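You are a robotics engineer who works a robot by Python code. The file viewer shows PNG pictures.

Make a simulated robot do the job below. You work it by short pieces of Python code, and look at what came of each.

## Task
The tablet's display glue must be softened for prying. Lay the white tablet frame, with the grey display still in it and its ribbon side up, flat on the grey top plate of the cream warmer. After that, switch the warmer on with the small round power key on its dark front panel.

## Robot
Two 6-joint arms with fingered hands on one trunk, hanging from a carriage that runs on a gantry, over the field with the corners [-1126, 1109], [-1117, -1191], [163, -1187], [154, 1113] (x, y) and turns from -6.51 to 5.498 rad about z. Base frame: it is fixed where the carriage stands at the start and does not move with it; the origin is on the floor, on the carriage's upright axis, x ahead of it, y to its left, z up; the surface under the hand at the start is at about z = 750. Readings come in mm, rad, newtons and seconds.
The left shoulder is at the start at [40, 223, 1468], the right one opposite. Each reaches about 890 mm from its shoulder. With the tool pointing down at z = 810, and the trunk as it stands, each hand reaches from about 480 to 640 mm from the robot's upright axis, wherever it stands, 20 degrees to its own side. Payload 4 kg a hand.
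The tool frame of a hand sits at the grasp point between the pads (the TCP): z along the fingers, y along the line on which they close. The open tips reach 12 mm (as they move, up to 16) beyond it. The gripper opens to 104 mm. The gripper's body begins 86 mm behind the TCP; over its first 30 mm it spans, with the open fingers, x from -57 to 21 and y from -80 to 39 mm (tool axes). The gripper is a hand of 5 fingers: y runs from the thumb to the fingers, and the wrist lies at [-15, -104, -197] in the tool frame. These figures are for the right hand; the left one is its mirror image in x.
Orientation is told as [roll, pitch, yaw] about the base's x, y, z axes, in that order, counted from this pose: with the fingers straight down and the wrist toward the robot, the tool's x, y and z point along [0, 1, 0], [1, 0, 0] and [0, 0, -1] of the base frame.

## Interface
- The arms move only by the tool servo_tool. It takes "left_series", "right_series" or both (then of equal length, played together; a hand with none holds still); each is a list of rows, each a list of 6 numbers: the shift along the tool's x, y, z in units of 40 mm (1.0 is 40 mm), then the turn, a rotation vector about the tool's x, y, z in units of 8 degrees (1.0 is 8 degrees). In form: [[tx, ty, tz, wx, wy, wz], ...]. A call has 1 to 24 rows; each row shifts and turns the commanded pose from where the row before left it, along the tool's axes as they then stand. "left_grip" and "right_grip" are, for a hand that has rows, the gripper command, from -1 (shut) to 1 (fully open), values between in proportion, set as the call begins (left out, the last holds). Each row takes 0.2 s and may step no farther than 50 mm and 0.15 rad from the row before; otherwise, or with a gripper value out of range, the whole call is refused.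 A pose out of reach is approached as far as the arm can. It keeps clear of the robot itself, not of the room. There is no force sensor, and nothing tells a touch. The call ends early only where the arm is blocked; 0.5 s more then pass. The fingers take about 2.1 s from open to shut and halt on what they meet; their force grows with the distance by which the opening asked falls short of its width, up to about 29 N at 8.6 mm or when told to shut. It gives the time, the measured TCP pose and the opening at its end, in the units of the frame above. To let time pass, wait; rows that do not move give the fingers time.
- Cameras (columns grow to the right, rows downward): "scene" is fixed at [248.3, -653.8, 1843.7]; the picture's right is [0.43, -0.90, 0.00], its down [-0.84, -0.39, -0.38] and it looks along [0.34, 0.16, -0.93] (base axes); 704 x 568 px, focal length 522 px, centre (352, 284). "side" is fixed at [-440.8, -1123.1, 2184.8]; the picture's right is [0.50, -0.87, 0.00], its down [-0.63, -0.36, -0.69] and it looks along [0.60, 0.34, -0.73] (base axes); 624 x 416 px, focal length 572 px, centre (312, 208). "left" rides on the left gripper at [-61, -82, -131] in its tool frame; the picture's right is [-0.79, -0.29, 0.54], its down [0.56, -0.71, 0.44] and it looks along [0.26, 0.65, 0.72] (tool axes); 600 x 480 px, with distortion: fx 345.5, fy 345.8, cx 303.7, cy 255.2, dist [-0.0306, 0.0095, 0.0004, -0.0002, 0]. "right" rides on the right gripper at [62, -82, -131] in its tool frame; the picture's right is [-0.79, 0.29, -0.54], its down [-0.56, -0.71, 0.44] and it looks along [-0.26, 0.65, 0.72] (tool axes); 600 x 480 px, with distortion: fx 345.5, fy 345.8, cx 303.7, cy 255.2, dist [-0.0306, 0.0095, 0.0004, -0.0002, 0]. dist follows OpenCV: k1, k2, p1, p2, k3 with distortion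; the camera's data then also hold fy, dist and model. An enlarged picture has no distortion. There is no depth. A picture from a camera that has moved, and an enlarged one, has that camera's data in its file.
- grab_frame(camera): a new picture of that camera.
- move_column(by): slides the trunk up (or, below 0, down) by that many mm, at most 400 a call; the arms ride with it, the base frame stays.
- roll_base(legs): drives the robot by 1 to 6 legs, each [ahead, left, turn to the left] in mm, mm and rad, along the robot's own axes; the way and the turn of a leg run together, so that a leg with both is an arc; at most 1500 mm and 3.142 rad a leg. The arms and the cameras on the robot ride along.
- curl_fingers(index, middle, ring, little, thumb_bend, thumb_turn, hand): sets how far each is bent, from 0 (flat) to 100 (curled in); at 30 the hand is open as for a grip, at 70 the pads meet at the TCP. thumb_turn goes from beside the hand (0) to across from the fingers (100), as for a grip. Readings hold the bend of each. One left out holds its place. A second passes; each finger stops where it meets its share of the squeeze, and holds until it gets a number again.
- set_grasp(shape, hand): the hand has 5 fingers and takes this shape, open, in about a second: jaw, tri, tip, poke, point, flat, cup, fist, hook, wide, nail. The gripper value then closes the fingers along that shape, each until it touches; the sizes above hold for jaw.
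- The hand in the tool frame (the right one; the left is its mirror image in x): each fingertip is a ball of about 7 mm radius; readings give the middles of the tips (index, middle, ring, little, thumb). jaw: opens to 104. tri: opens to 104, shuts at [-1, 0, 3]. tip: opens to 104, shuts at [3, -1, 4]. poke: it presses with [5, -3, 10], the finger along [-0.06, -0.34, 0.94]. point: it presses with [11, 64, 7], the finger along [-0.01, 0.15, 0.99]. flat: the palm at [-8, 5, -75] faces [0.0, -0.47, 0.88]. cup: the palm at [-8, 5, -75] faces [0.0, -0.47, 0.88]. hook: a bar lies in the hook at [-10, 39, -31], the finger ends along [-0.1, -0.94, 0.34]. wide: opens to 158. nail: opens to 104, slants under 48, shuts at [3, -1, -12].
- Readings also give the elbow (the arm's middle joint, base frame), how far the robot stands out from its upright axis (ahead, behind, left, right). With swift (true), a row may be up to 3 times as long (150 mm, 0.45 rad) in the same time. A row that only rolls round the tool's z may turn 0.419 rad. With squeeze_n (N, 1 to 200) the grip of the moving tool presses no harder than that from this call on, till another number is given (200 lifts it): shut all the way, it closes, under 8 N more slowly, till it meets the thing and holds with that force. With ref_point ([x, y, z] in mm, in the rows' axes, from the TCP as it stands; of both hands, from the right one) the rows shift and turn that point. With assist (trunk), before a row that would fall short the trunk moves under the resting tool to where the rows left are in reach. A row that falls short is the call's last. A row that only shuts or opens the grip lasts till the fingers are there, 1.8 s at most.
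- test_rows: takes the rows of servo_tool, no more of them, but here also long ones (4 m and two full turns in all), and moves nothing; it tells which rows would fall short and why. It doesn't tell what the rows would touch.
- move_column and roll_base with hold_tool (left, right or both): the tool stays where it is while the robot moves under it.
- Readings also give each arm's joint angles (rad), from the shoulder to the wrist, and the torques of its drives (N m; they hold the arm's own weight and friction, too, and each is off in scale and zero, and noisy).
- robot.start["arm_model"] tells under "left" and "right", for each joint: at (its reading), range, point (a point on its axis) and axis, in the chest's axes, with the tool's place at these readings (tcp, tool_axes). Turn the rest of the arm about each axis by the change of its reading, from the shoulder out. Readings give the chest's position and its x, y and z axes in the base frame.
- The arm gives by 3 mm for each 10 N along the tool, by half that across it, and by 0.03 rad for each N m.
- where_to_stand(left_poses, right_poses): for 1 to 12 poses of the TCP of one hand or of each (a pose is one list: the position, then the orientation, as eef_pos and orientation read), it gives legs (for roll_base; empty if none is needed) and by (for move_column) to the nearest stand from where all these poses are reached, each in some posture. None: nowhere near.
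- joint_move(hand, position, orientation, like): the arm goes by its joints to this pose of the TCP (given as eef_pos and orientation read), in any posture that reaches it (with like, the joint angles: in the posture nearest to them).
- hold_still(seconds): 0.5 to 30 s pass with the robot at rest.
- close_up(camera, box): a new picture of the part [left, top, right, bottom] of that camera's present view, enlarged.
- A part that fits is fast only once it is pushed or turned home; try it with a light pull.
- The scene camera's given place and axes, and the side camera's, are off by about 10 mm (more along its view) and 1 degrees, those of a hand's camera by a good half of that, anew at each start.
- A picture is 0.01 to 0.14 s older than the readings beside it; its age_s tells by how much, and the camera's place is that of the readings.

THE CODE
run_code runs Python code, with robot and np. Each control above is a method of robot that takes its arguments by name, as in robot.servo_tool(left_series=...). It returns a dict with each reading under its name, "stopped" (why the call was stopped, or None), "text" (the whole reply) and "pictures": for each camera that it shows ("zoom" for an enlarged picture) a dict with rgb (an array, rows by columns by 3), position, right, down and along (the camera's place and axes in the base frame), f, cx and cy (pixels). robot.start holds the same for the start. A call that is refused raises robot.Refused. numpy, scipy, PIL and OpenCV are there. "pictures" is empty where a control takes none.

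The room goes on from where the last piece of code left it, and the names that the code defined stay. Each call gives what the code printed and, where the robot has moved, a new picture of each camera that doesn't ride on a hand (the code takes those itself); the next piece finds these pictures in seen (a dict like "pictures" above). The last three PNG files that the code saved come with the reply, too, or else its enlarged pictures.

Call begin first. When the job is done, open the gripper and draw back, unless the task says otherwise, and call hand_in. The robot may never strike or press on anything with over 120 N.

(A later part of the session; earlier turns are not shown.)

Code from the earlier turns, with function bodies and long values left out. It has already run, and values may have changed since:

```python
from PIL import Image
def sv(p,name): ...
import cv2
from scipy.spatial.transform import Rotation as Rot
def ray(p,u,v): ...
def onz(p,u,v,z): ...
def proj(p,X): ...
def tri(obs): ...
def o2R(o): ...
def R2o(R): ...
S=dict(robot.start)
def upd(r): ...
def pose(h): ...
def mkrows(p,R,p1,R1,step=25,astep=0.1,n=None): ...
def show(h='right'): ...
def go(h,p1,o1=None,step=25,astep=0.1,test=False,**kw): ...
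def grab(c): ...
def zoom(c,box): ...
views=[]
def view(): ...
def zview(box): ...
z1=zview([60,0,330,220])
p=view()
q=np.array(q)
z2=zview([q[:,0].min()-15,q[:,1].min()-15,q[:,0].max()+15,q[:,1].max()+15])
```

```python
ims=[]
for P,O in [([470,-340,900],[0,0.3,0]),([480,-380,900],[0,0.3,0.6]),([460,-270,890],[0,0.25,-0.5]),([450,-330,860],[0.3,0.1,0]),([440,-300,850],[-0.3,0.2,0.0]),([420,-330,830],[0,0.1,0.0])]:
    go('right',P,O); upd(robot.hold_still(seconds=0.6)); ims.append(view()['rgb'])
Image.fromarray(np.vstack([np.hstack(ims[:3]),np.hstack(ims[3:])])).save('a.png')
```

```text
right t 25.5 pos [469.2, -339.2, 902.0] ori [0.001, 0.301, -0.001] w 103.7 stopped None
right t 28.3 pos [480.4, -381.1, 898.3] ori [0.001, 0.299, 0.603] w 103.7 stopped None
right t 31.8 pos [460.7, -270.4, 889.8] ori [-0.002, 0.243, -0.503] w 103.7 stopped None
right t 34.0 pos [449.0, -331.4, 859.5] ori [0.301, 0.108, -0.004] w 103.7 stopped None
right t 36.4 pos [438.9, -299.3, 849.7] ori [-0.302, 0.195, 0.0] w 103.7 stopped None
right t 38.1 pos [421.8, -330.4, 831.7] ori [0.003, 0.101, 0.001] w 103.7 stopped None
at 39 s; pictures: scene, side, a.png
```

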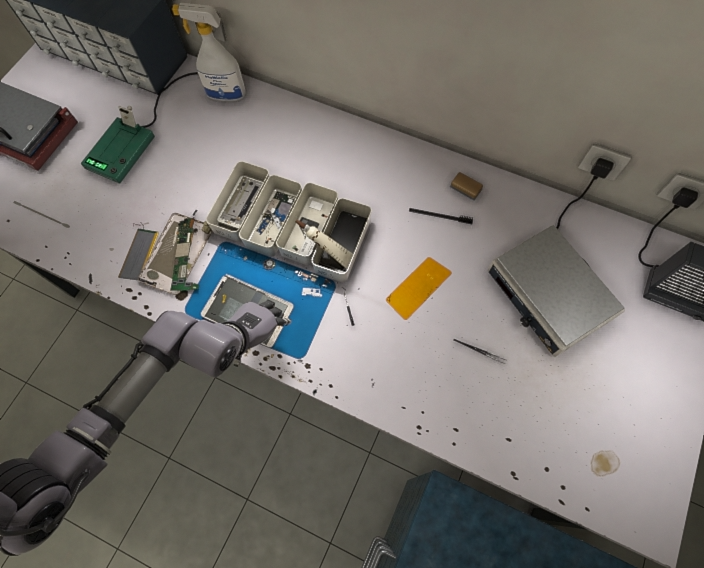

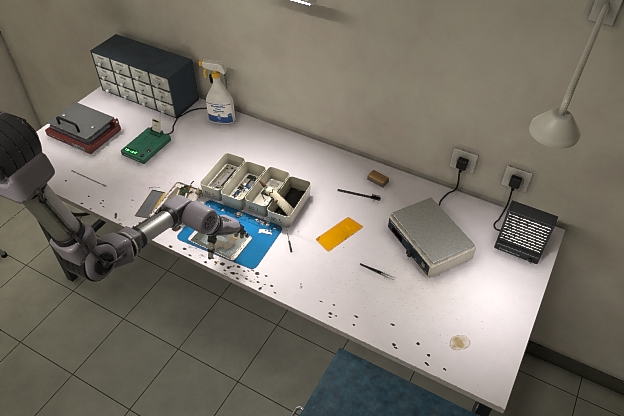

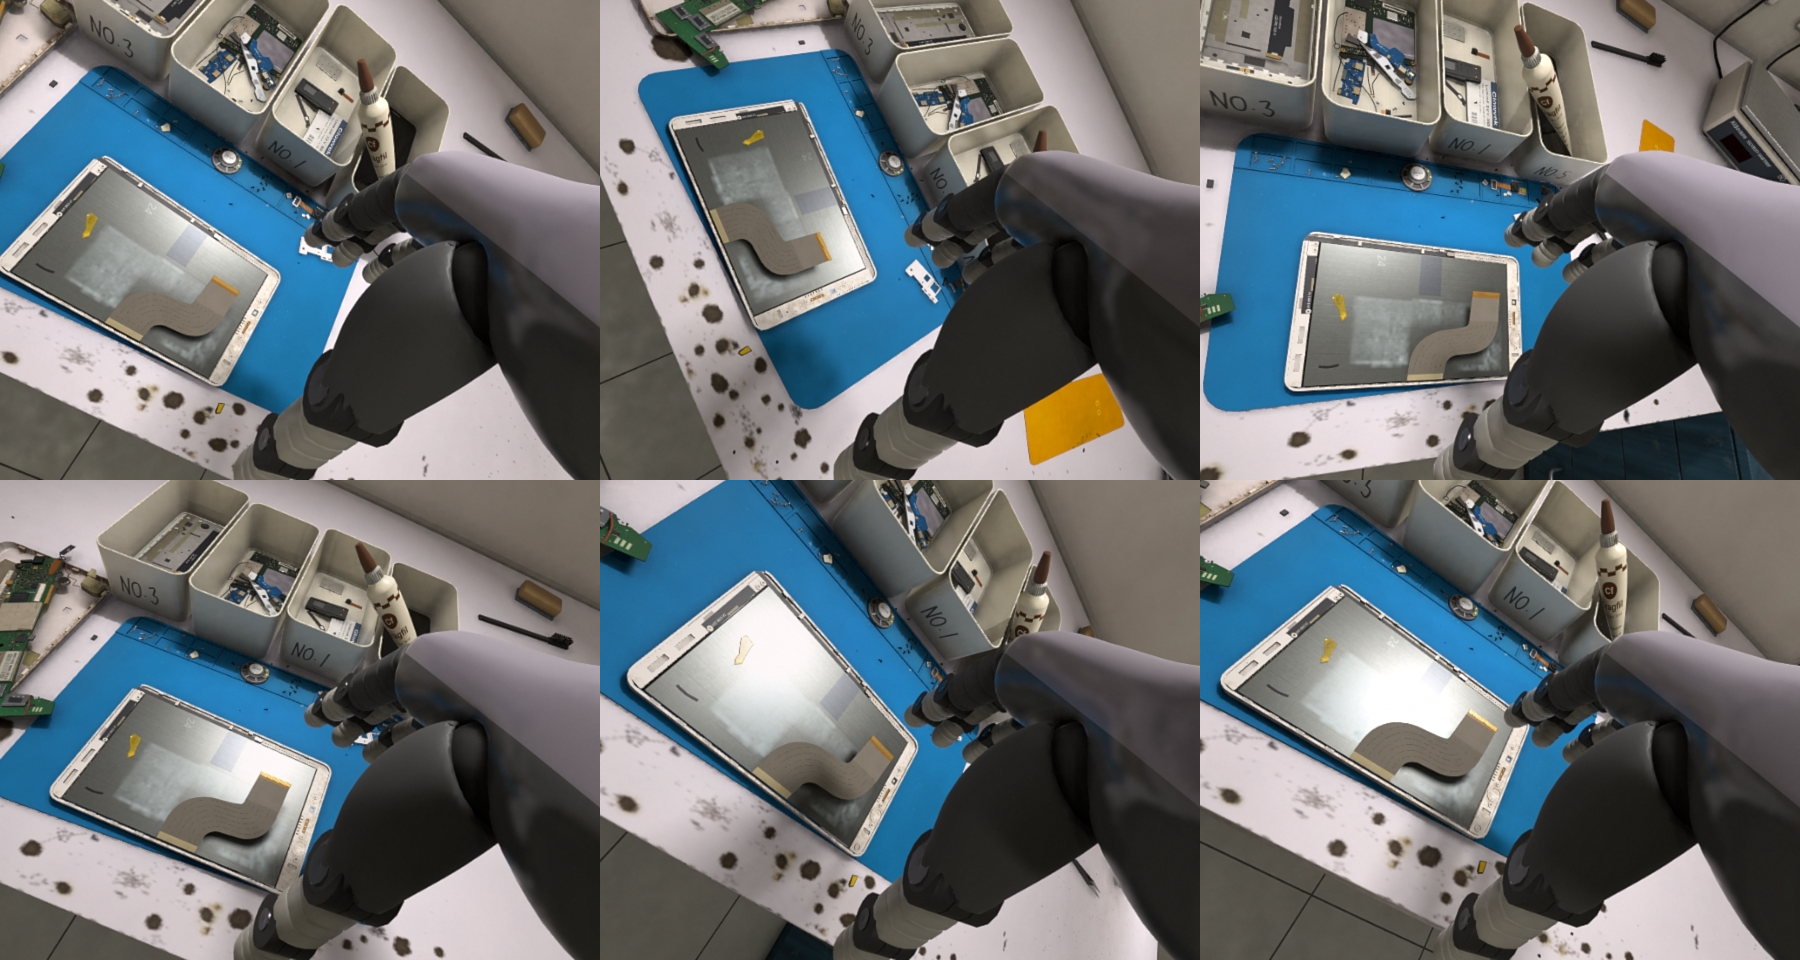

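```python
from scipy.optimize import least_squares
def projN(p,X):
    X=np.asarray(X,float)-np.array(p['position'])
    x=X@np.array(p['right']);y=X@np.array(p['down']);z=X@np.array(p['along'])
    z=np.where(z>1,z,np.nan);x=x/z;y=y/z
    if p.get('dist') is not None:
        k1,k2,p1,p2,k3=p['dist'];r2=x*x+y*y
        g=1+k1*r2+k2*r2*r2+k3*r2**3
        x,y=x*g+2*p1*x*y+p2*(r2+2*x*x), y*g+p1*(r2+2*y*y)+2*p2*x*y
    return np.stack([p['cx']+p['f']*x,p['cy']+p.get('fy',p['f'])*y],-1)
def ortho(p,z,x0,x1,y0,y1,s=2,mask=None):
    # up = +x, left=+y
    xs=x1-np.arange(int((x1-x0)*s))/s; ys=y1-np.arange(int((y1-y0)*s))/s
    X,Y=np.meshgrid(xs,ys,indexing='ij')
    uv=np.nan_to_num(projN(p,np.stack([X,Y,np.full_like(X,z)],-1)),nan=-10).astype(np.float32)
    im=cv2.remap(p['rgb'] if mask is None else mask,uv[...,0],uv[...,1],cv2.INTER_CUBIC if mask is None else cv2.INTER_NEAREST)
    return im,uv
hm=np.full((480,600),255,np.uint8)
cv2.fillPoly(hm,[np.array([(600,170),(520,160),(470,142),(415,145),(390,165),(330,200),(295,225),(300,255),(345,290),(325,345),(295,385),(255,410),(225,480),(320,480),(400,450),(495,380),(550,480),(600,480)])],0)
sift=cv2.SIFT_create(contrastThreshold=0.02)
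use=[0,1,3,4,5,6,7,8]
feats={}
for i in use:
    im,uv=ortho(views[i],755,360,680,-480,-80,1.6); m,_=ortho(views[i],755,360,680,-480,-80,1.6,hm)
    m=cv2.erode(m,np.ones((9,9),np.uint8))
    k,d=sift.detectAndCompute(cv2.cvtColor(im,cv2.COLOR_RGB2GRAY),m)
    pts=np.array([x.pt for x in k],np.float32)
    px=cv2.remap(uv,pts[:,0][None],pts[:,1][None],cv2.INTER_LINEAR)[0]
    feats[i]=(pts,px,d)
bf=cv2.BFMatcher(); pairs=[]
for ii,i in enumerate(use):
    for j in use[ii+1:]:
        for m,n in bf.knnMatch(feats[i][2],feats[j][2],k=2):
            if m.distance<0.7*n.distance and np.linalg.norm(feats[i][0][m.queryIdx]-feats[j][0][m.trainIdx])<30:
                pairs.append((i,m.queryIdx,j,m.trainIdx))
par={}
def fnd(a):
    while par.setdefault(a,a)!=a: a=par[a]
    return a
for i,qi,j,qj in pairs: par[fnd((i,qi))]=fnd((j,qj))
tr={}
for k in list(par): tr.setdefault(fnd(k),[]).append(k)
tracks=[t for t in tr.values() if len(t)>=3 and len(set(i for i,_ in t))==len(t)]
print(len(pairs),len(tracks))
def corr(p,x,extra=None):
    q=dict(p); C=np.stack([p['right'],p['down'],p['along']],1)
    C2=C@Rot.from_rotvec(x[3:6]).as_matrix()
    q['position']=np.array(p['position'])+C@x[:3]
    q['right'],q['down'],q['along']=C2.T
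    return q
# precompute normalized coords
def normxy(p,px):
    K=np.array([[p['f'],0,p['cx']],[0,p['fy'],p['cy']],[0,0,1]])
    return cv2.undistortPoints(np.array(px,float).reshape(-1,1,2),K,np.array(p['dist'],float)).reshape(-1,2)
oi=np.array([i for t in tracks for i,q in t]); ot=np.array([k for k,t in enumerate(tracks) for _ in t])
on=np.array([np.r_[normxy(views[i],feats[i][1][q])[0],1] for t in tracks for i,q in t])
def solve_pts(x,w=None):
    V={i:corr(views[i],x) for i in use}
    O=np.array([V[i]['position'] for i in oi]); C=np.array([np.stack([V[i]['right'],V[i]['down'],V[i]['along']],1) for i in oi])
    D=np.einsum('nij,nj->ni',C,on); D/=np.linalg.norm(D,axis=1)[:,None]
    M=np.eye(3)-D[:,:,None]*D[:,None,:]
    A=np.zeros((len(tracks),3,3));B=np.zeros((len(tracks),3))
    np.add.at(A,ot,M);np.add.at(B,ot,np.einsum('nij,nj->ni',M,O))
    X=np.linalg.solve(A,B[...,None])[...,0]
    L=np.einsum('nji,nj->ni',C,X[ot]-O)
    return X,(L[:,:2]/L[:,2:]-on[:,:2])*345
def res(x): return np.r_[solve_pts(x)[1].ravel(),x[:3]/6,x[3:]/0.01]
print('before',np.median(np.abs(solve_pts(np.zeros(6))[1])))
s=least_squares(res,np.zeros(6),loss='soft_l1',f_scale=0.5,x_scale=[1,1,1,.003,.003,.003]);XC=s.x
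X,e=solve_pts(XC);print(XC[:3],np.degrees(XC[3:]),np.median(np.abs(e)))
for i in use: print(i,np.median(e[oi==i],0),(oi==i).sum())
good=np.array([np.abs(e[ot==k]).max()<1.2 and (ot==k).sum()>=4 for k in range(len(tracks))])
print(np.round(X[good][np.argsort(X[good][:,0])],1))
```

```text
3732 426
before 0.5928206574093393
[ 4.469 -0.269  4.729] [ 0.186 -0.578 -0.161] 0.4469436597379779
0 [-0.425  0.003] 263
1 [-0.236  0.119] 174
3 [1.338 0.301] 265
4 [ 0.225 -0.257] 280
5 [ 0.137 -0.654] 181
6 [-1.54   0.328] 276
7 [-0.447  0.809] 154
8 [ 0.921 -0.278] 244
[[ 385.5 -299.7  750.5]
 [ 389.  -374.3  750.1]
 [ 391.1 -351.1  750.3]
 [ 402.6 -318.8  750.8]
 [ 405.3 -313.6  750.1]
 [ 405.7 -354.7  750.1]
 [ 412.  -290.9  749.9]
 [ 412.1 -290.8  749.4]
 [ 416.1 -365.3  749.2]
 [ 417.5 -360.6  749.6]
 [ 418.5 -271.6  749.3]
 [ 419.4 -275.9  749.8]
 [ 420.7 -363.   748.6]
 [ 420.9 -277.   750.4]
 [ 433.7 -342.9  755.5]
 [ 435.5 -357.4  756.3]
 [ 451.2 -347.3  755.7]
 [ 478.7 -349.9  754.3]
 [ 479.9 -204.5  758.4]
 [ 480.9 -354.1  754.8]
 [ 497.  -349.3  755.4]
 [ 503.1 -349.9  754.8]
 [ 526.5 -179.8  756.7]
 [ 530.  -175.6  757.3]
 [ 530.1 -187.5  757.9]
 [ 539.2 -283.6  757.2]
 [ 539.5 -279.5  755.7]
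 [ 540.  -244.5  756.3]
 [ 585.5 -155.9  749. ]
 [ 588.5 -253.4  750.3]
 [ 589.2 -194.1  753.2]
 [ 589.6 -258.2  749.1]
 [ 591.  -199.2  752.5]
 [ 591.9 -308.5  750.7]
 [ 592.1 -186.9  752.1]
 [ 592.4 -268.2  750.1]
 [ 593.5 -306.6  751. ]
 [ 594.  -249.4  754. ]
 [ 594.1 -260.   754.4]
 [ 595.1 -289.8  750.9]
 [ 595.8 -249.1  751.9]
 [ 596.2 -311.8  749.2]
 [ 596.5 -258.8  753.8]
 [ 598.2 -288.   751.1]
 [ 598.9 -291.4  750.8]
 [ 599.  -159.9  750.5]
 [ 599.1 -286.3  750.9]
 [ 599.4 -260.8  755.9]
 [ 602.  -245.   753.2]
 [ 603.9 -297.3  751.1]
 [ 605.  -231.4  751.1]
 [ 605.2 -297.3  749.7]
 [ 605.6 -306.2  750.9]
 [ 606.1 -343.5  751.7]
 [ 607.4 -265.7  753.5]
 [ 608.  -292.5  750.3]
 [ 608.7 -265.9  752.4]
 [ 609.2 -344.4  752.8]
 [ 609.5 -243.6  753.3]
 [ 618.  -328.2  752.6]
 [ 619.5 -292.9  749.4]
 [ 621.6 -122.7  767.3]
 [ 634.7 -281.   779.7]
 [ 635.7 -287.7  780.5]
 [ 635.8 -279.   746.3]
 [ 635.9 -287.9  780.3]
 [ 636.  -285.4  767. ]]
at 39 s; pictures: none, as the robot has not moved
```

```python
def solve_pts2(xx):
    V={i:corr(corr(views[i],xx[:6]),xx[6+6*k:12+6*k]) for k,i in enumerate(use)}
    Oa=np.zeros((len(views),3));Ca=np.zeros((len(views),3,3))
    for i in use: Oa[i]=V[i]['position'];Ca[i]=np.stack([V[i]['right'],V[i]['down'],V[i]['along']],1)
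    O=Oa[oi];C=Ca[oi]
    D=np.einsum('nij,nj->ni',C,on); D/=np.linalg.norm(D,axis=1)[:,None]
    M=np.eye(3)-D[:,:,None]*D[:,None,:]
    A=np.zeros((len(tracks),3,3));B=np.zeros((len(tracks),3))
    np.add.at(A,ot,M);np.add.at(B,ot,np.einsum('nij,nj->ni',M,O))
    X=np.linalg.solve(A,B[...,None])[...,0]
    L=np.einsum('nji,nj->ni',C,X[ot]-O)
    return X,(L[:,:2]/L[:,2:]-on[:,:2])*345,V
sig=np.r_[[4]*3,[0.008]*3,np.tile([.7,.7,.7,.002,.002,.002],len(use))]
def res2(y):
    e=solve_pts2(y*sig)[1].ravel()/0.3
    e=np.sign(e)*np.sqrt(2*np.log1p(e*e/2))*0.6
    return np.r_[e,y]
s=least_squares(res2,np.r_[XC,np.zeros(6*len(use))]/sig,max_nfev=40);xx=s.x*sig
X,e,V=solve_pts2(xx);print(xx[:3],np.degrees(xx[3:6]),np.median(np.abs(e)))
print(xx[6:].reshape(-1,6)*[1,1,1,57,57,57])
XC=xx[:6]
good=np.array([np.abs(e[ot==k]).max()<0.8 and (ot==k).sum()>=4 for k in range(len(tracks))])
G=X[good]
t=G[(G[:,0]<420)];print('table',np.median(t[:,2]),len(t))
print(np.round(G[(G[:,0]>420)&(G[:,0]<585)],1))
def grid(im,x0,x1,y0,y1,s,st=20):
    im=im.copy()
    for x in range(int(np.ceil(x0/st))*st,int(x1),st):
        v=int(round((x1-x)*s));cv2.line(im,(0,v),(12,v),(255,0,0),1);cv2.putText(im,str(x),(14,v+4),0,0.4,(255,0,0),1)
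        for y in range(int(np.ceil(y0/st))*st,int(y1),st):
            cv2.drawMarker(im,(int(round((y1-y)*s)),v),(255,0,0),cv2.MARKER_CROSS,5,1)
    for y in range(int(np.ceil(y0/st))*st,int(y1),st):
        u=int(round((y1-y)*s));cv2.putText(im,str(y),(u-18,12),0,0.4,(255,0,0),1)
    return im
box=(400,620,-400,-150)
Image.fromarray(np.hstack([grid(ortho(V[i],758,*box,3.5)[0],*box,3.5) for i in (3,4)])).save('a.png')
```

```text
[ 0.882 -0.3    3.293] [ 0.128  0.104 -0.05 ] 0.08372284926818213
[[-0.184  0.053 -0.425  0.026 -0.072 -0.037]
 [-0.619  0.123 -0.057 -0.046 -0.045  0.037]
 [ 0.342  0.06   0.681 -0.063  0.067  0.037]
 [ 0.008 -0.216  0.038  0.029 -0.023  0.007]
 [ 0.214 -0.38  -0.025  0.093  0.008 -0.091]
 [-0.646 -0.073 -0.127 -0.036 -0.05  -0.034]
 [ 0.144  0.545 -0.612 -0.024  0.058  0.001]
 [ 0.767 -0.121  0.627  0.03   0.062  0.077]]
table 749.2018259367395 89
[[ 530.3 -175.1  756.6]
 [ 481.5 -178.7  756.5]
 [ 526.9 -179.1  755.9]
 [ 526.7 -179.2  756. ]
 [ 519.7 -180.6  755.6]
 [ 519.7 -180.6  755.6]
 [ 489.3 -183.7  756.2]
 [ 481.8 -184.2  756.8]
 [ 504.2 -184.2  755.9]
 [ 483.6 -185.9  756.6]
 [ 479.5 -186.1  756.1]
 [ 445.3 -197.1  756.8]
 [ 491.2 -201.8  756.9]
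 [ 478.8 -207.2  757.3]
 [ 446.2 -225.9  757.2]
 [ 539.9 -244.7  756.4]
 [ 421.  -276.5  749.2]
 [ 421.  -276.5  749.3]
 [ 434.1 -344.8  756.8]
 [ 434.6 -356.9  756.7]
 [ 584.2 -111.   749.2]
 [ 537.9 -116.6  749.1]
 [ 582.2 -124.6  751.7]
 [ 489.2 -183.7  756.3]
 [ 527.5 -184.1  756.3]
 [ 486.9 -187.6  756.4]
 [ 484.2 -187.7  756.6]
 [ 538.4 -196.8  757.7]
 [ 476.8 -204.9  757.3]
 [ 478.8 -207.1  757.3]
 [ 519.5 -229.1  756.7]
 [ 520.  -232.5  756.7]
 [ 421.5 -280.5  749.3]
 [ 539.5 -283.9  757.1]
 [ 567.5 -112.1  749.9]
 [ 567.5 -112.1  749.9]
 [ 537.9 -116.6  749.1]
 [ 478.4 -181.8  756.6]
 [ 493.8 -183.5  756.3]
 [ 480.  -203.7  757.7]
 [ 559.9  -92.6  754.7]
 [ 526.1 -185.4  755.5]
 [ 534.6 -213.   757.9]
 [ 492.1 -217.7  756.9]
 [ 526.8 -228.   755.8]
 [ 445.6 -231.9  757.1]
 [ 534.3 -280.   757. ]
 [ 532.5 -213.4  757.3]
 [ 450.6 -178.7  756.1]
 [ 480.6 -181.2  756.4]
 [ 481.8 -184.2  756.7]
 [ 446.5 -220.4  757.1]
 [ 462.3 -231.7  757.2]
 [ 479.6 -351.7  756. ]
 [ 484.7 -351.8  756.4]
 [ 474.8 -180.3  756.6]
 [ 456.2 -180.7  757.2]
 [ 456.2 -180.7  757.2]
 [ 436.7 -180.5  755.7]
 [ 492.8 -204.7  757. ]
 [ 462.3 -231.7  757.2]
 [ 447.9 -243.1  757.1]
 [ 486.7 -349.4  756.3]
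 [ 584.2 -157.8  751.6]
 [ 477.5 -211.8  757.3]
 [ 441.3 -236.4  756.9]
 [ 433.1 -256.4  757.4]
 [ 434.8 -257.6  758.6]
 [ 433.4 -282.3  757.7]
 [ 433.1 -342.6  756.1]
 [ 450.5 -347.1  756.5]
 [ 538.4 -179.9  757.1]
 [ 531.3 -187.5  756.1]
 [ 482.2 -346.1  755.5]
 [ 431.9 -186.5  755.3]
 [ 477.5 -349.5  755.9]
 [ 480.1 -354.1  756. ]
 [ 497.  -350.1  755.1]
 [ 538.5 -279.5  757.1]
 [ 502.3 -349.7  756. ]]
at 39 s; pictures: a.png
```

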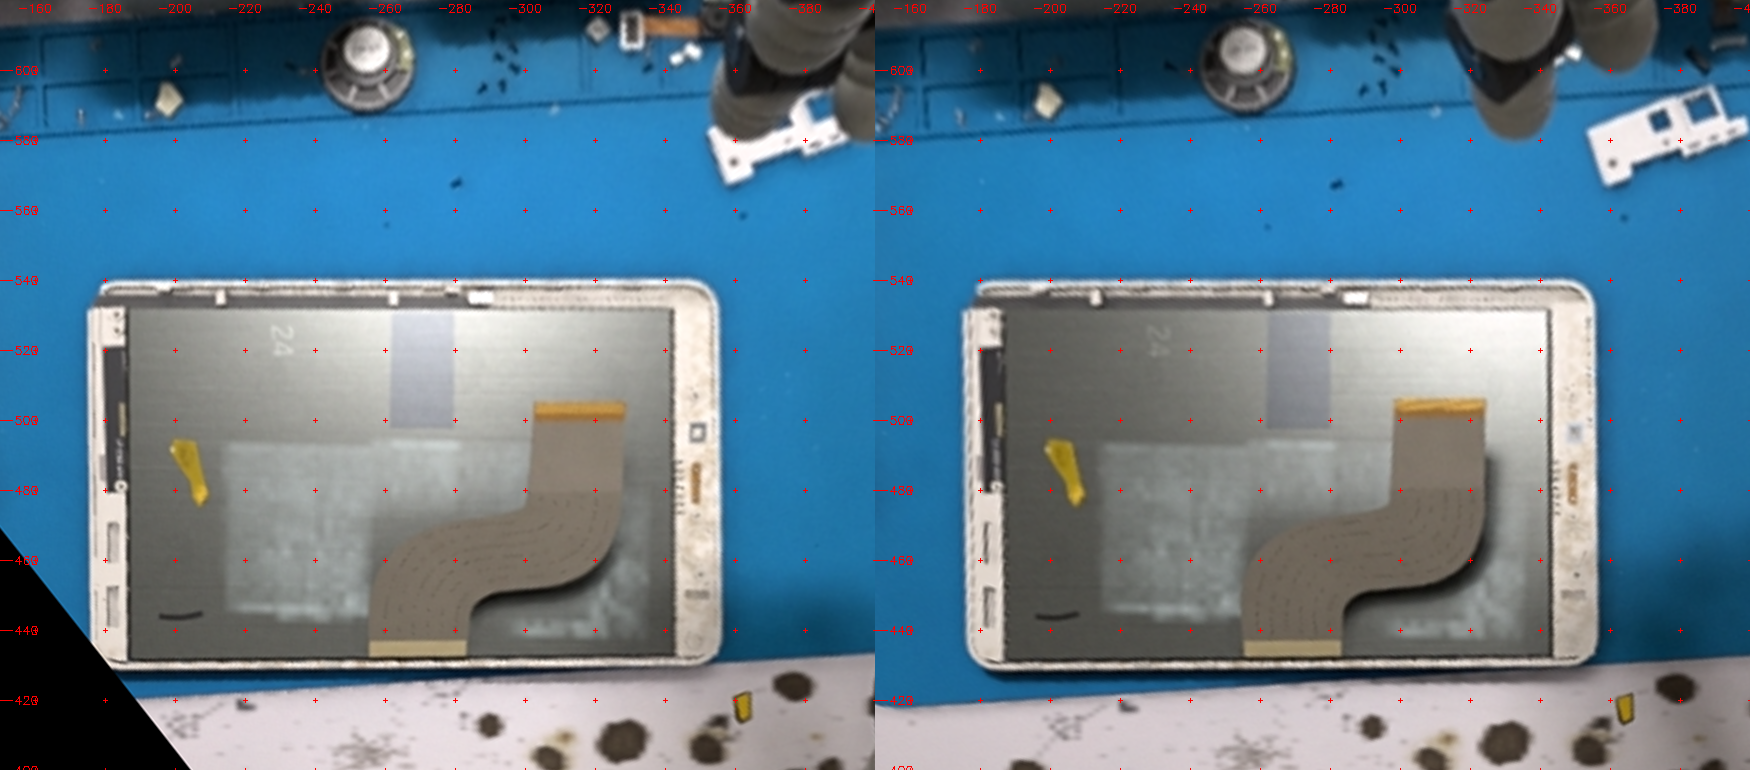

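```python
go('right',[485,-266,850],[0,0,0])
r=upd(robot.set_grasp(shape='wide',hand='right'));print(S['right_gripper_width'],S['right_fingertips'],S['right_bend'])
for g in [0.8,0.65,0.55,0.45,0.35,0.25]:
    r=upd(robot.servo_tool(right_series=[[0]*6]*3,right_grip=g));print(g,S['right_gripper_width'],S['right_fingertips'],S['right_bend'])
    if g==0.45:
        sv(view(),'a.png'); sv(zoom('side',[170,160,290,280]),'b.png')
```

```text
right t 39.9 pos [486.4, -265.3, 848.7] ori [-0.002, 0.003, 0.0] w 103.7 stopped None
154.9 [[13.6, 83.9, -14.9], [-10.2, 83.2, -14.1], [-34.1, 83.8, -18.0], [-58.6, 73.2, -33.2], [-0.7, -84.2, -14.1]] [12.0, 15.0, 12.0, 2.0, 0.0, 96.0]
0.8 140.9 [[12.7, 76.5, -9.8], [-10.1, 78.0, -8.3], [-32.6, 77.7, -13.1], [-58.3, 70.0, -30.4], [0.3, -78.0, -9.4]] [18.0, 19.0, 17.0, 6.0, 0.0, 96.0]
0.65 132.2 [[11.9, 71.2, -4.5], [-10.2, 71.9, -4.8], [-32.1, 71.0, -8.4], [-56.2, 66.6, -27.0], [-0.1, -72.7, -4.5]] [23.0, 23.0, 21.0, 13.0, 6.0, 97.0]
0.55 123.7 [[12.2, 66.3, -3.0], [-10.0, 69.2, -2.4], [-32.5, 67.5, -4.6], [-56.5, 63.2, -25.2], [0.1, -68.5, -4.6]] [26.0, 25.0, 24.0, 18.0, 0.0, 97.0]
0.45 114.9 [[10.8, 64.9, 0.0], [-8.9, 64.7, 1.0], [-32.0, 63.8, -3.3], [-56.3, 59.1, -22.4], [-0.3, -63.2, -0.5]] [28.0, 27.0, 27.0, 23.0, 15.0, 97.0]
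0.35 106.2 [[11.8, 59.3, 2.1], [-10.4, 60.3, 2.6], [-30.5, 60.9, -1.0], [-54.9, 55.6, -19.1], [0.3, -62.1, 1.1]] [30.0, 29.0, 29.0, 30.0, 29.0, 98.0]
0.25 94.0 [[11.2, 55.8, 3.5], [-10.0, 57.0, 4.0], [-31.0, 56.4, 0.1], [-54.1, 53.2, -16.7], [-0.1, -56.6, 2.6]] [33.0, 32.0, 32.0, 32.0, 34.0, 98.0]
at 49 s; pictures: scene, side, a.png, b.png
```

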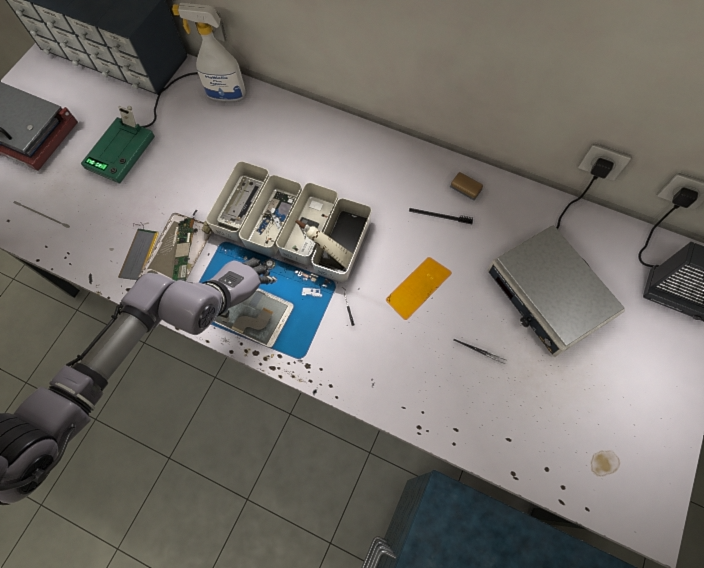

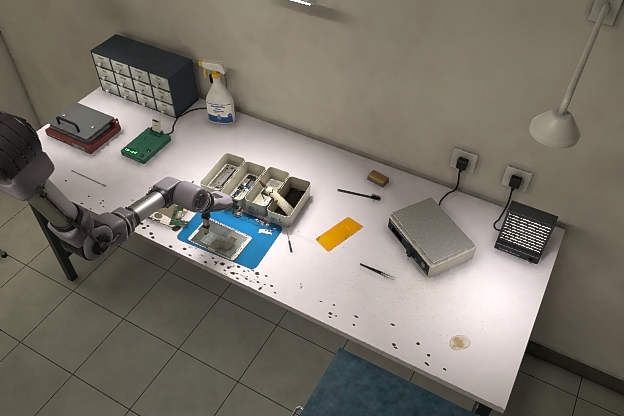

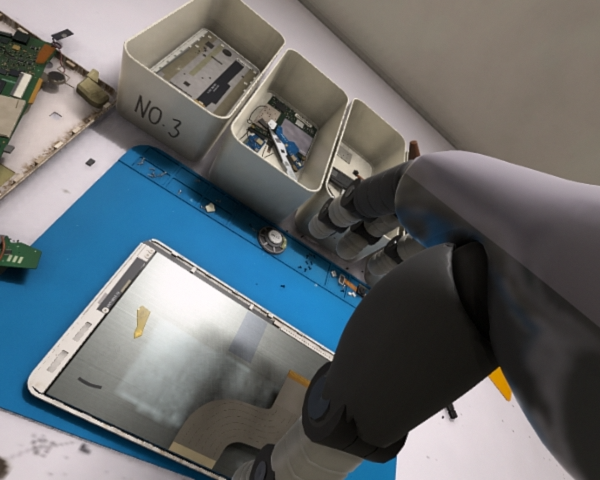

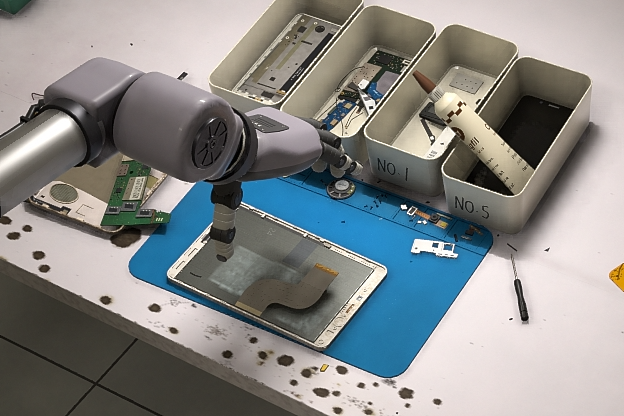

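```python
go('right',[450,-300,960],[0,0,0])
print(S['robot x, y, heading'],S['chest position'],S['right_joint angles'])
w=robot.where_to_stand(right_poses=[[808,-865,820,0,0,-0.55],[808,-865,900,0,0,-0.55],[700,-860,900,0,0,-0.55]]);print(w['text'])
```

```text
right t 50.1 pos [447.9, -301.1, 962.8] ori [-0.004, 0.001, 0.0] w 94.0 stopped None
[-35.3, -4.0, -0.0] [-32.9, 0.2, 1478.5] [-0.012, 0.093, 0.0, 1.756, 0.079, -1.096, 0.017]
legs: [[191.0, -450.7, 0.0]]
by: -400.0
at 50 s; pictures: scene, side
```

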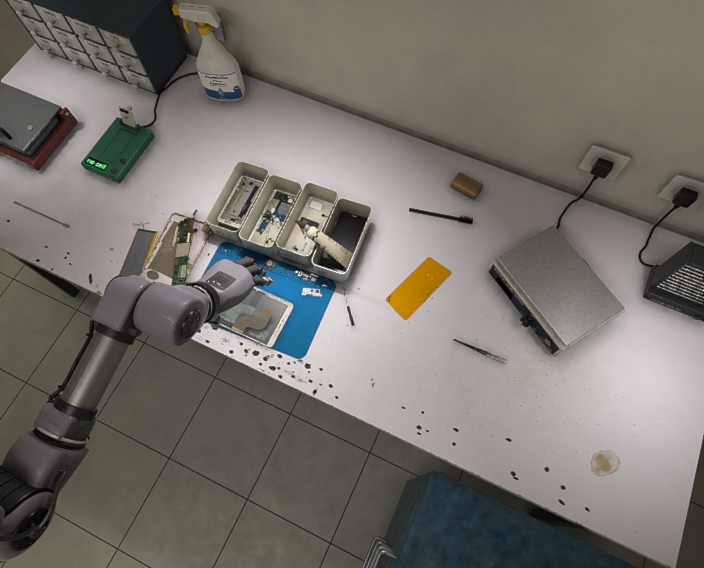

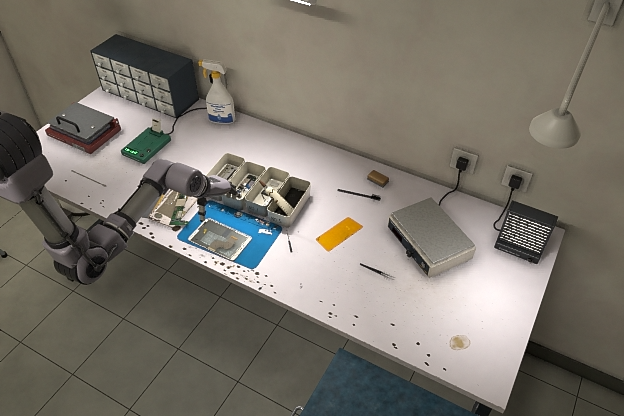

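```python
show('left')
p,R=pose('left')
go('left',p+[40,0,170],[0,-0.5,0],test=True)
go('left',p+[0,0,150],[0,0,0],test=True)
go('left',p+[60,0,170],[0,0,0],test=True)
```

```text
left t 50.1 pos [336.7, 399.0, 990.1] ori [-0.001, -0.003, -0.004] w 103.8 stopped None
left hand would fall short: row 5, 6, 7 (row 5: the arm can't take that pose from this posture; short by 6.0 mm and 0.017 rad; the last pose is in reach with the trunk moved by 50.0 mm; with assist the robot looks for a place from which the rows are in reach)
left fingertips at the last pose, as now bent (base frame): [[430.0, 389.0, 1185.0], [431.0, 410.0, 1185.0], [429.0, 431.0, 1188.0], [417.0, 455.0, 1202.0], [327.0, 399.0, 1130.0]]
left hand would fall short: row 5, 6 (row 5: the arm can't take that pose from this posture; short by 25.0 mm and 0.0 rad; the last pose is in reach with the trunk moved by 50.0 mm; with assist the robot looks for a place from which the rows are in reach)
left fingertips at the last pose, as now bent (base frame): [[395.0, 389.0, 1137.0], [396.0, 410.0, 1136.0], [396.0, 431.0, 1140.0], [392.0, 455.0, 1158.0], [278.0, 399.0, 1138.0]]
every row is in reach
left fingertips at the last pose, as now bent (base frame): [[455.0, 389.0, 1157.0], [456.0, 410.0, 1156.0], [456.0, 431.0, 1160.0], [452.0, 455.0, 1178.0], [338.0, 399.0, 1158.0]]
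at 50 s; pictures: scene, side
```

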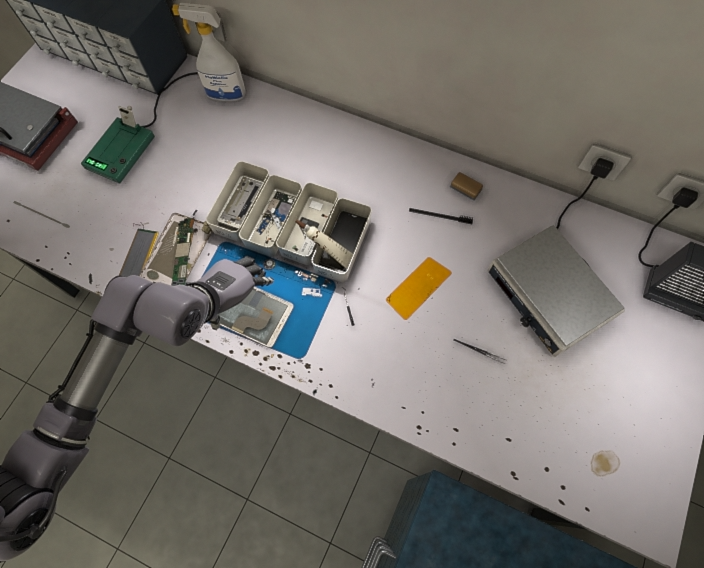

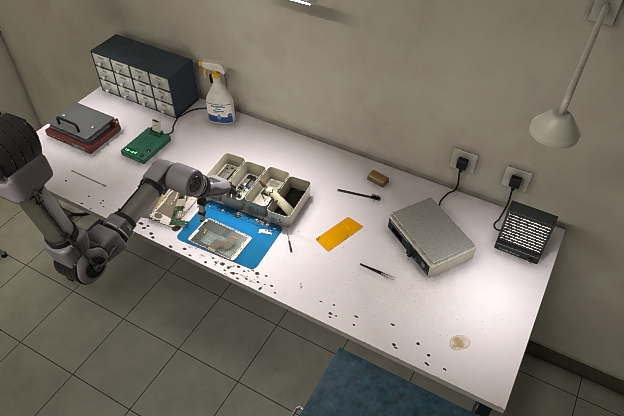

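```python
go('left',p+[60,0,170],[0,0,0])
AM=robot.start['arm_model']
def fk(h,q,full=False):
    m=AM[h];T=np.eye(4);pts=[]
    for i in range(7):
        ax=np.array(m['axis'][i]);pt=np.array(m['point'][i])
        pts.append(T[:3,:3]@pt+T[:3,3])
        if np.linalg.norm(ax)<0.5: continue
        Rm=Rot.from_rotvec(ax/np.linalg.norm(ax)*(q[i]-m['at'][i])).as_matrix()
        Ti=np.eye(4);Ti[:3,:3]=Rm;Ti[:3,3]=pt-Rm@pt;T=T@Ti
    P=T[:3,:3]@np.array(m['tcp'])+T[:3,3];R=T[:3,:3]@np.array(m['tool_axes']).T
    return (P,R,pts) if full else (P,R)
def ik(h,P,R,chest,head,q0):
    C=Rot.from_euler('z',head).as_matrix();Pl=C.T@(np.array(P)-chest);Rl=C.T@R
    idx=[0,1,3,4,5,6];rg=np.array(AM[h]['range'])[idx]
    def f(x):
        q=np.zeros(7);q[idx]=x;p_,R_=fk(h,q)
        return np.r_[p_-Pl,200*Rot.from_matrix(R_@Rl.T).as_rotvec()]
    s=least_squares(f,np.clip(np.array(q0)[idx],rg[:,0]+1e-3,rg[:,1]-1e-3),bounds=(rg[:,0],rg[:,1]))
    q=np.zeros(7);q[idx]=s.x
    pts=[C@x+chest for x in fk(h,q,True)[2]]
    return q,np.linalg.norm(s.fun),pts
P,R=fk('right',S['right_joint angles']);print(P+S['chest position'],S['right_eef_pos'],R2o(R))
q0=S['right_joint angles']
for ch,hd in [([150,-450,1330],0),([150,-520,1330],0),([150,-560,1330],0),([150,-520,1380],0),([150,-520,1280],0),([150,-450,1300],-0.2)]:
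    for P in ([808,-865,820],[808,-865,900],[700,-860,900]):
        q,e_,pts=ik('right',P,o2R([0,0,-0.55]),np.array(ch,float),hd,q0);print(ch,hd,P,q,round(e_,1),'elbow',pts[3].round())
```

```text
left t 52.1 pos [399.1, 401.2, 1159.1] ori [-0.001, -0.001, -0.004] w 103.8 stopped None
[ 447.513 -300.799  961.614] [447.9, -300.9, 962.7] [-0.005  0.003  0.001]
[150, -450, 1330] 0 [808, -865, 820] [ 0.637  0.156  0.     0.767 -0.221 -0.843  0.593] 0.0 elbow [ 417. -727. 1075.]
[150, -450, 1330] 0 [808, -865, 900] [ 0.613  0.177  0.     1.075 -0.16  -1.12   0.518] 0.0 elbow [ 410. -733. 1070.]
[150, -450, 1330] 0 [700, -860, 900] [ 0.259  0.24   0.     1.612 -0.093 -1.316  0.553] 0.0 elbow [ 305. -755. 1015.]
[150, -520, 1330] 0 [808, -865, 820] [ 0.592  0.039  0.     0.855 -0.359 -0.908  0.682] 0.0 elbow [ 407. -756. 1062.]
[150, -520, 1330] 0 [808, -865, 900] [ 0.586  0.042  0.     1.134 -0.303 -1.166  0.577] 0.0 elbow [ 405. -758. 1060.]
[150, -520, 1330] 0 [700, -860, 900] [ 0.26   0.046  0.     1.643 -0.284 -1.346  0.535] 0.0 elbow [ 308. -759. 1006.]
[150, -560, 1330] 0 [808, -865, 820] [ 0.581 -0.03   0.     0.87  -0.442 -0.929  0.732] 0.0 elbow [ 404. -773. 1059.]
[150, -560, 1330] 0 [808, -865, 900] [ 0.58  -0.037  0.     1.143 -0.388 -1.179  0.61 ] 0.0 elbow [ 404. -770. 1059.]
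[150, -560, 1330] 0 [700, -860, 900] [ 0.262 -0.068  0.     1.641 -0.396 -1.342  0.527] 0.0 elbow [ 308. -760. 1006.]
[150, -520, 1380] 0 [808, -865, 820] [ 0.659  0.039  0.     0.552 -0.45  -0.69   0.809] 0.0 elbow [ 425. -757. 1127.]
[150, -520, 1380] 0 [808, -865, 900] [ 0.58   0.04   0.     0.978 -0.332 -1.012  0.636] 0.0 elbow [ 404. -757. 1109.]
[150, -520, 1380] 0 [700, -860, 900] [ 0.229  0.042  0.     1.518 -0.302 -1.196  0.583] 0.0 elbow [ 298. -757. 1052.]
[150, -520, 1280] 0 [808, -865, 820] [ 0.579  0.041  0.     1.046 -0.318 -1.076  0.61 ] 0.0 elbow [ 404. -757. 1009.]
[150, -520, 1280] 0 [808, -865, 900] [ 0.617  0.045  0.     1.249 -0.286 -1.305  0.53 ] 0.0 elbow [ 414. -758. 1017.]
[150, -520, 1280] 0 [700, -860, 900] [ 0.313  0.05   0.     1.743 -0.273 -1.491  0.491] 0.0 elbow [ 325. -760.  962.]
[150, -450, 1300] -0.2 [808, -865, 820] [ 0.891 -0.042  0.     0.41  -0.38  -0.725  0.586] 0.0 elbow [ 429. -719. 1108.]
[150, -450, 1300] -0.2 [808, -865, 900] [ 0.826 -0.05   0.     0.815 -0.298 -1.047  0.447] 0.0 elbow [ 416. -714. 1089.]
[150, -450, 1300] -0.2 [700, -860, 900] [ 0.465 -0.032  0.     1.458 -0.248 -1.314  0.343] 0.0 elbow [ 325. -702. 1006.]
at 52 s; pictures: scene, side
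```

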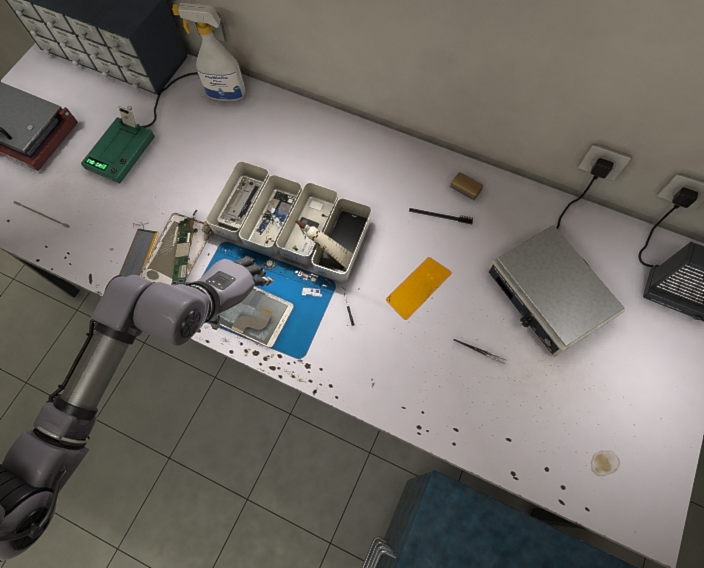

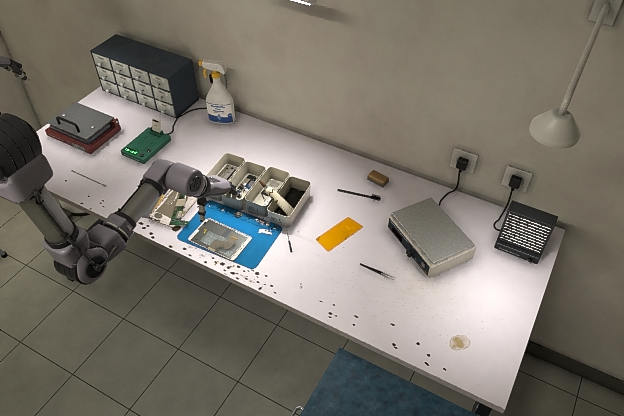

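```python
def base_to(x,y,hd=0,**kw):
    bx,by,bh=S['robot x, y, heading']
    d=Rot.from_euler('z',-bh).apply([x-bx,y-by,0])
    r=upd(robot.roll_base(legs=[[float(d[0]),float(d[1]),float(hd-bh)]],**kw)); print('base',S['robot x, y, heading'],r['stopped']); show(); return r
def chest_to(z,**kw):
    r=upd(robot.move_column(by=float(z-S['chest position'][2]),**kw)); print('chest',S['chest position'],r['stopped']); return r
go('right',[470,-330,1060],[0,0,0])
base_to(-35,-450); base_to(145,-450); chest_to(1340); show(); show('left')
go('right',[680,-900,930],[0,0,-0.55]); upd(robot.hold_still(seconds=0.6)); sv(view(),'a.png')
```

```text
right t 53.6 pos [470.1, -329.9, 1060.8] ori [0.0, -0.007, -0.001] w 94.0 stopped None
base [-38.0, -446.8, -0.007] None
right t 56.5 pos [466.9, -776.1, 1059.4] ori [0.0, -0.007, -0.005] w 94.0 stopped None
base [148.8, -438.5, -0.003] None
right t 58.3 pos [651.7, -774.6, 1059.0] ori [0.0, -0.006, -0.002] w 94.0 stopped None
chest [147.6, -444.0, 1339.7] None
right t 60.5 pos [651.9, -775.4, 921.6] ori [0.0, -0.006, -0.002] w 94.0 stopped None
left t 60.5 pos [582.6, -43.3, 1020.6] ori [0.0, 0.0, -0.003] w 103.8 stopped None
right t 62.3 pos [679.5, -898.4, 929.2] ori [-0.002, 0.002, -0.55] w 94.0 stopped None
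at 63 s; pictures: scene, side, a.png
```

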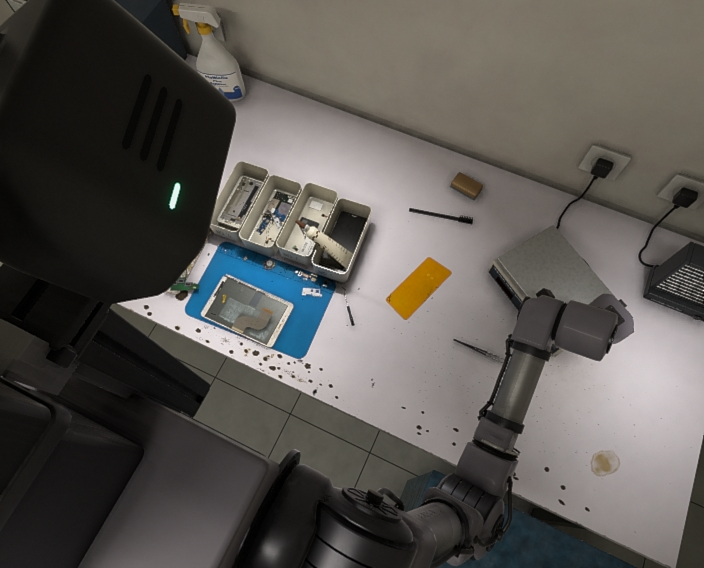

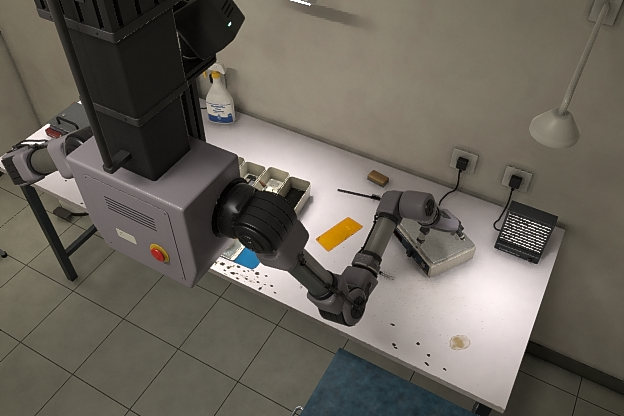

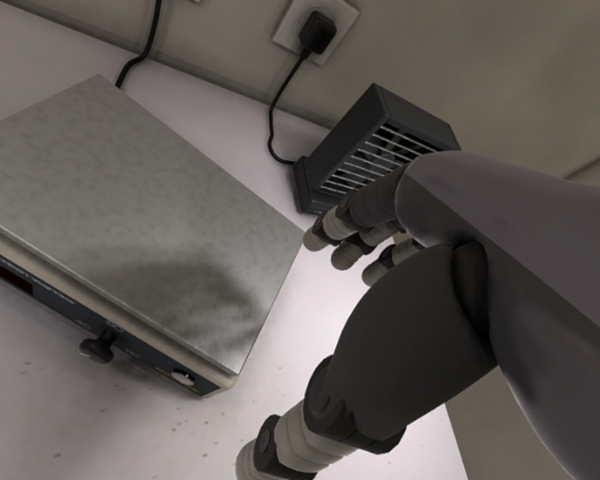

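```python
iw=len(views)-1
go('right',[600,-850,900],[0,0,-0.4]); upd(robot.hold_still(seconds=0.6)); sv(view(),'a.png')
go('right',[590,-830,850],[0,-0.25,-0.55]); upd(robot.hold_still(seconds=0.6)); sv(view(),'b.png')
go('right',[680,-920,930],[0,0.1,0.1]); upd(robot.hold_still(seconds=0.6)); sv(view(),'c.png')
print(iw,len(views))
```

```text
right t 64.2 pos [600.1, -852.9, 899.0] ori [0.0, 0.001, -0.399] w 94.0 stopped None
right t 65.8 pos [592.7, -830.2, 848.2] ori [0.003, -0.253, -0.554] w 94.0 stopped None
right t 68.4 pos [679.0, -917.8, 929.1] ori [-0.005, 0.101, 0.107] w 94.0 stopped None
10 14
at 69 s; pictures: scene, side, a.png, b.png, c.png
```

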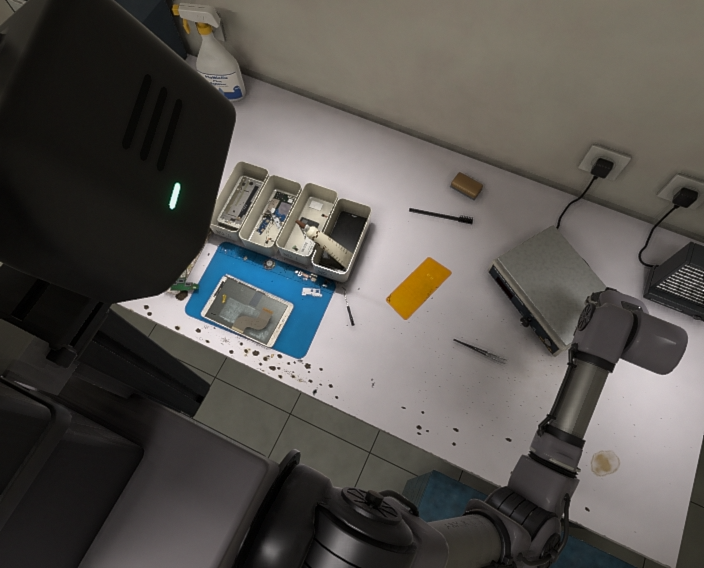

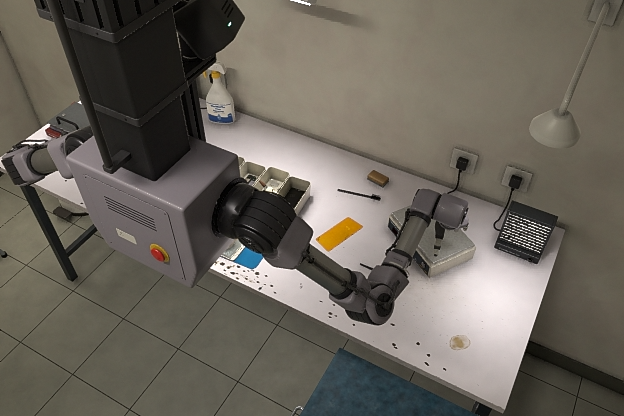

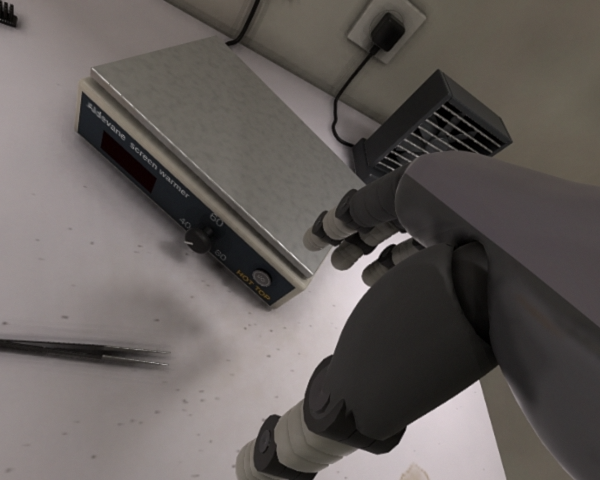

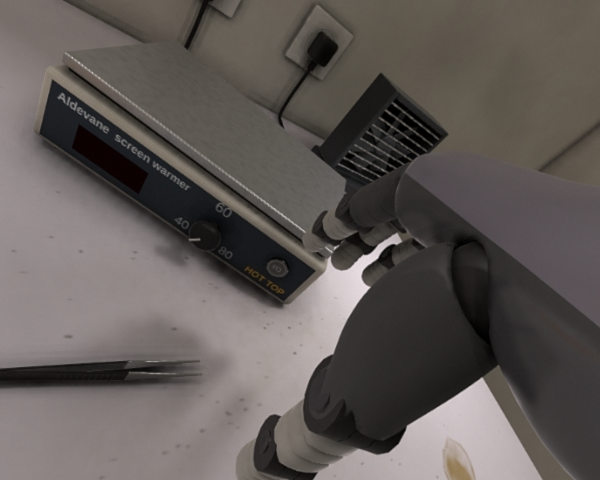

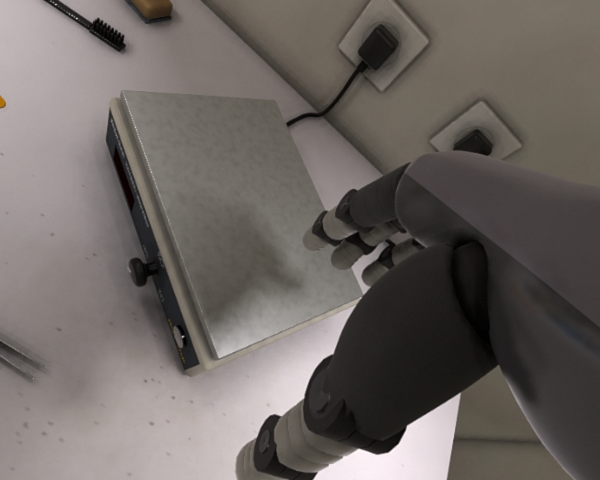

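```python
W={i:corr(views[i],XC) for i in range(10,14)}
FL=tri([(W[11],91,67),(W[12],64,52),(W[13],122,91)]);print('FL',FL)
BL=tri([(W[10],99,74),(W[11],217,36),(W[12],180,41),(W[13],275,100)]);print('BL',BL)
FR=tri([(W[10],238,373),(W[11],313,274),(W[13],218,358)]);print('FR',FR)
KEY=tri([(W[10],182,379),(W[11],261,278),(W[12],276,268),(W[13],178,336)]);print('key',KEY)
print('tweezer tip',tri([(W[11],168,366),(W[12],202,374),(W[13],35,381)]))
print('knob',tri([(W[10],93,352),(W[11],194,242),(W[12],201,236),(W[13],134,271)]))
print('body corner',tri([(W[10],201,398),(W[11],270,309),(W[12],285,305),(W[13],189,376)]))
FL,BL,FR,KEY=FL[0],BL[0],FR[0],KEY[0]
print(np.linalg.norm(FL-FR),np.linalg.norm(FL-BL),np.arctan2(*(BL-FL)[1::-1]),np.arctan2(*(FL-FR)[1::-1])-np.pi/2,(BL+FR)/2)
box=(640,940,-1020,-680)
Image.fromarray(np.hstack([grid(ortho(W[i],FL[2],*box,2.5)[0],*box,2.5) for i in (10,13)])).save('a.png')
```

```text
FL (array([ 803.365, -722.381,  822.345]), [1.6, 1.1, 0.8])
BL (array([ 927.153, -808.552,  825.97 ]), [0.8, 0.7, 0.7, 0.8])
FR (array([ 676.617, -912.403,  826.491]), [0.8, 0.2, 0.9])
key (array([ 683.214, -884.485,  786.622]), [1.4, 1.3, 2.0, 0.7])
tweezer tip (array([ 611.313, -826.083,  752.903]), [0.8, 2.2, 2.0])
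knob (array([ 705.907, -825.698,  780.318]), [1.1, 1.1, 1.8, 1.2])
body corner (array([ 671.35 , -912.567,  752.81 ]), [1.9, 0.7, 1.1, 2.3])
228.4530717350613 150.8705911627126 -0.608118183066297 -0.5882463848236189 [ 801.885 -860.477  826.231]
at 69 s; pictures: a.png
```

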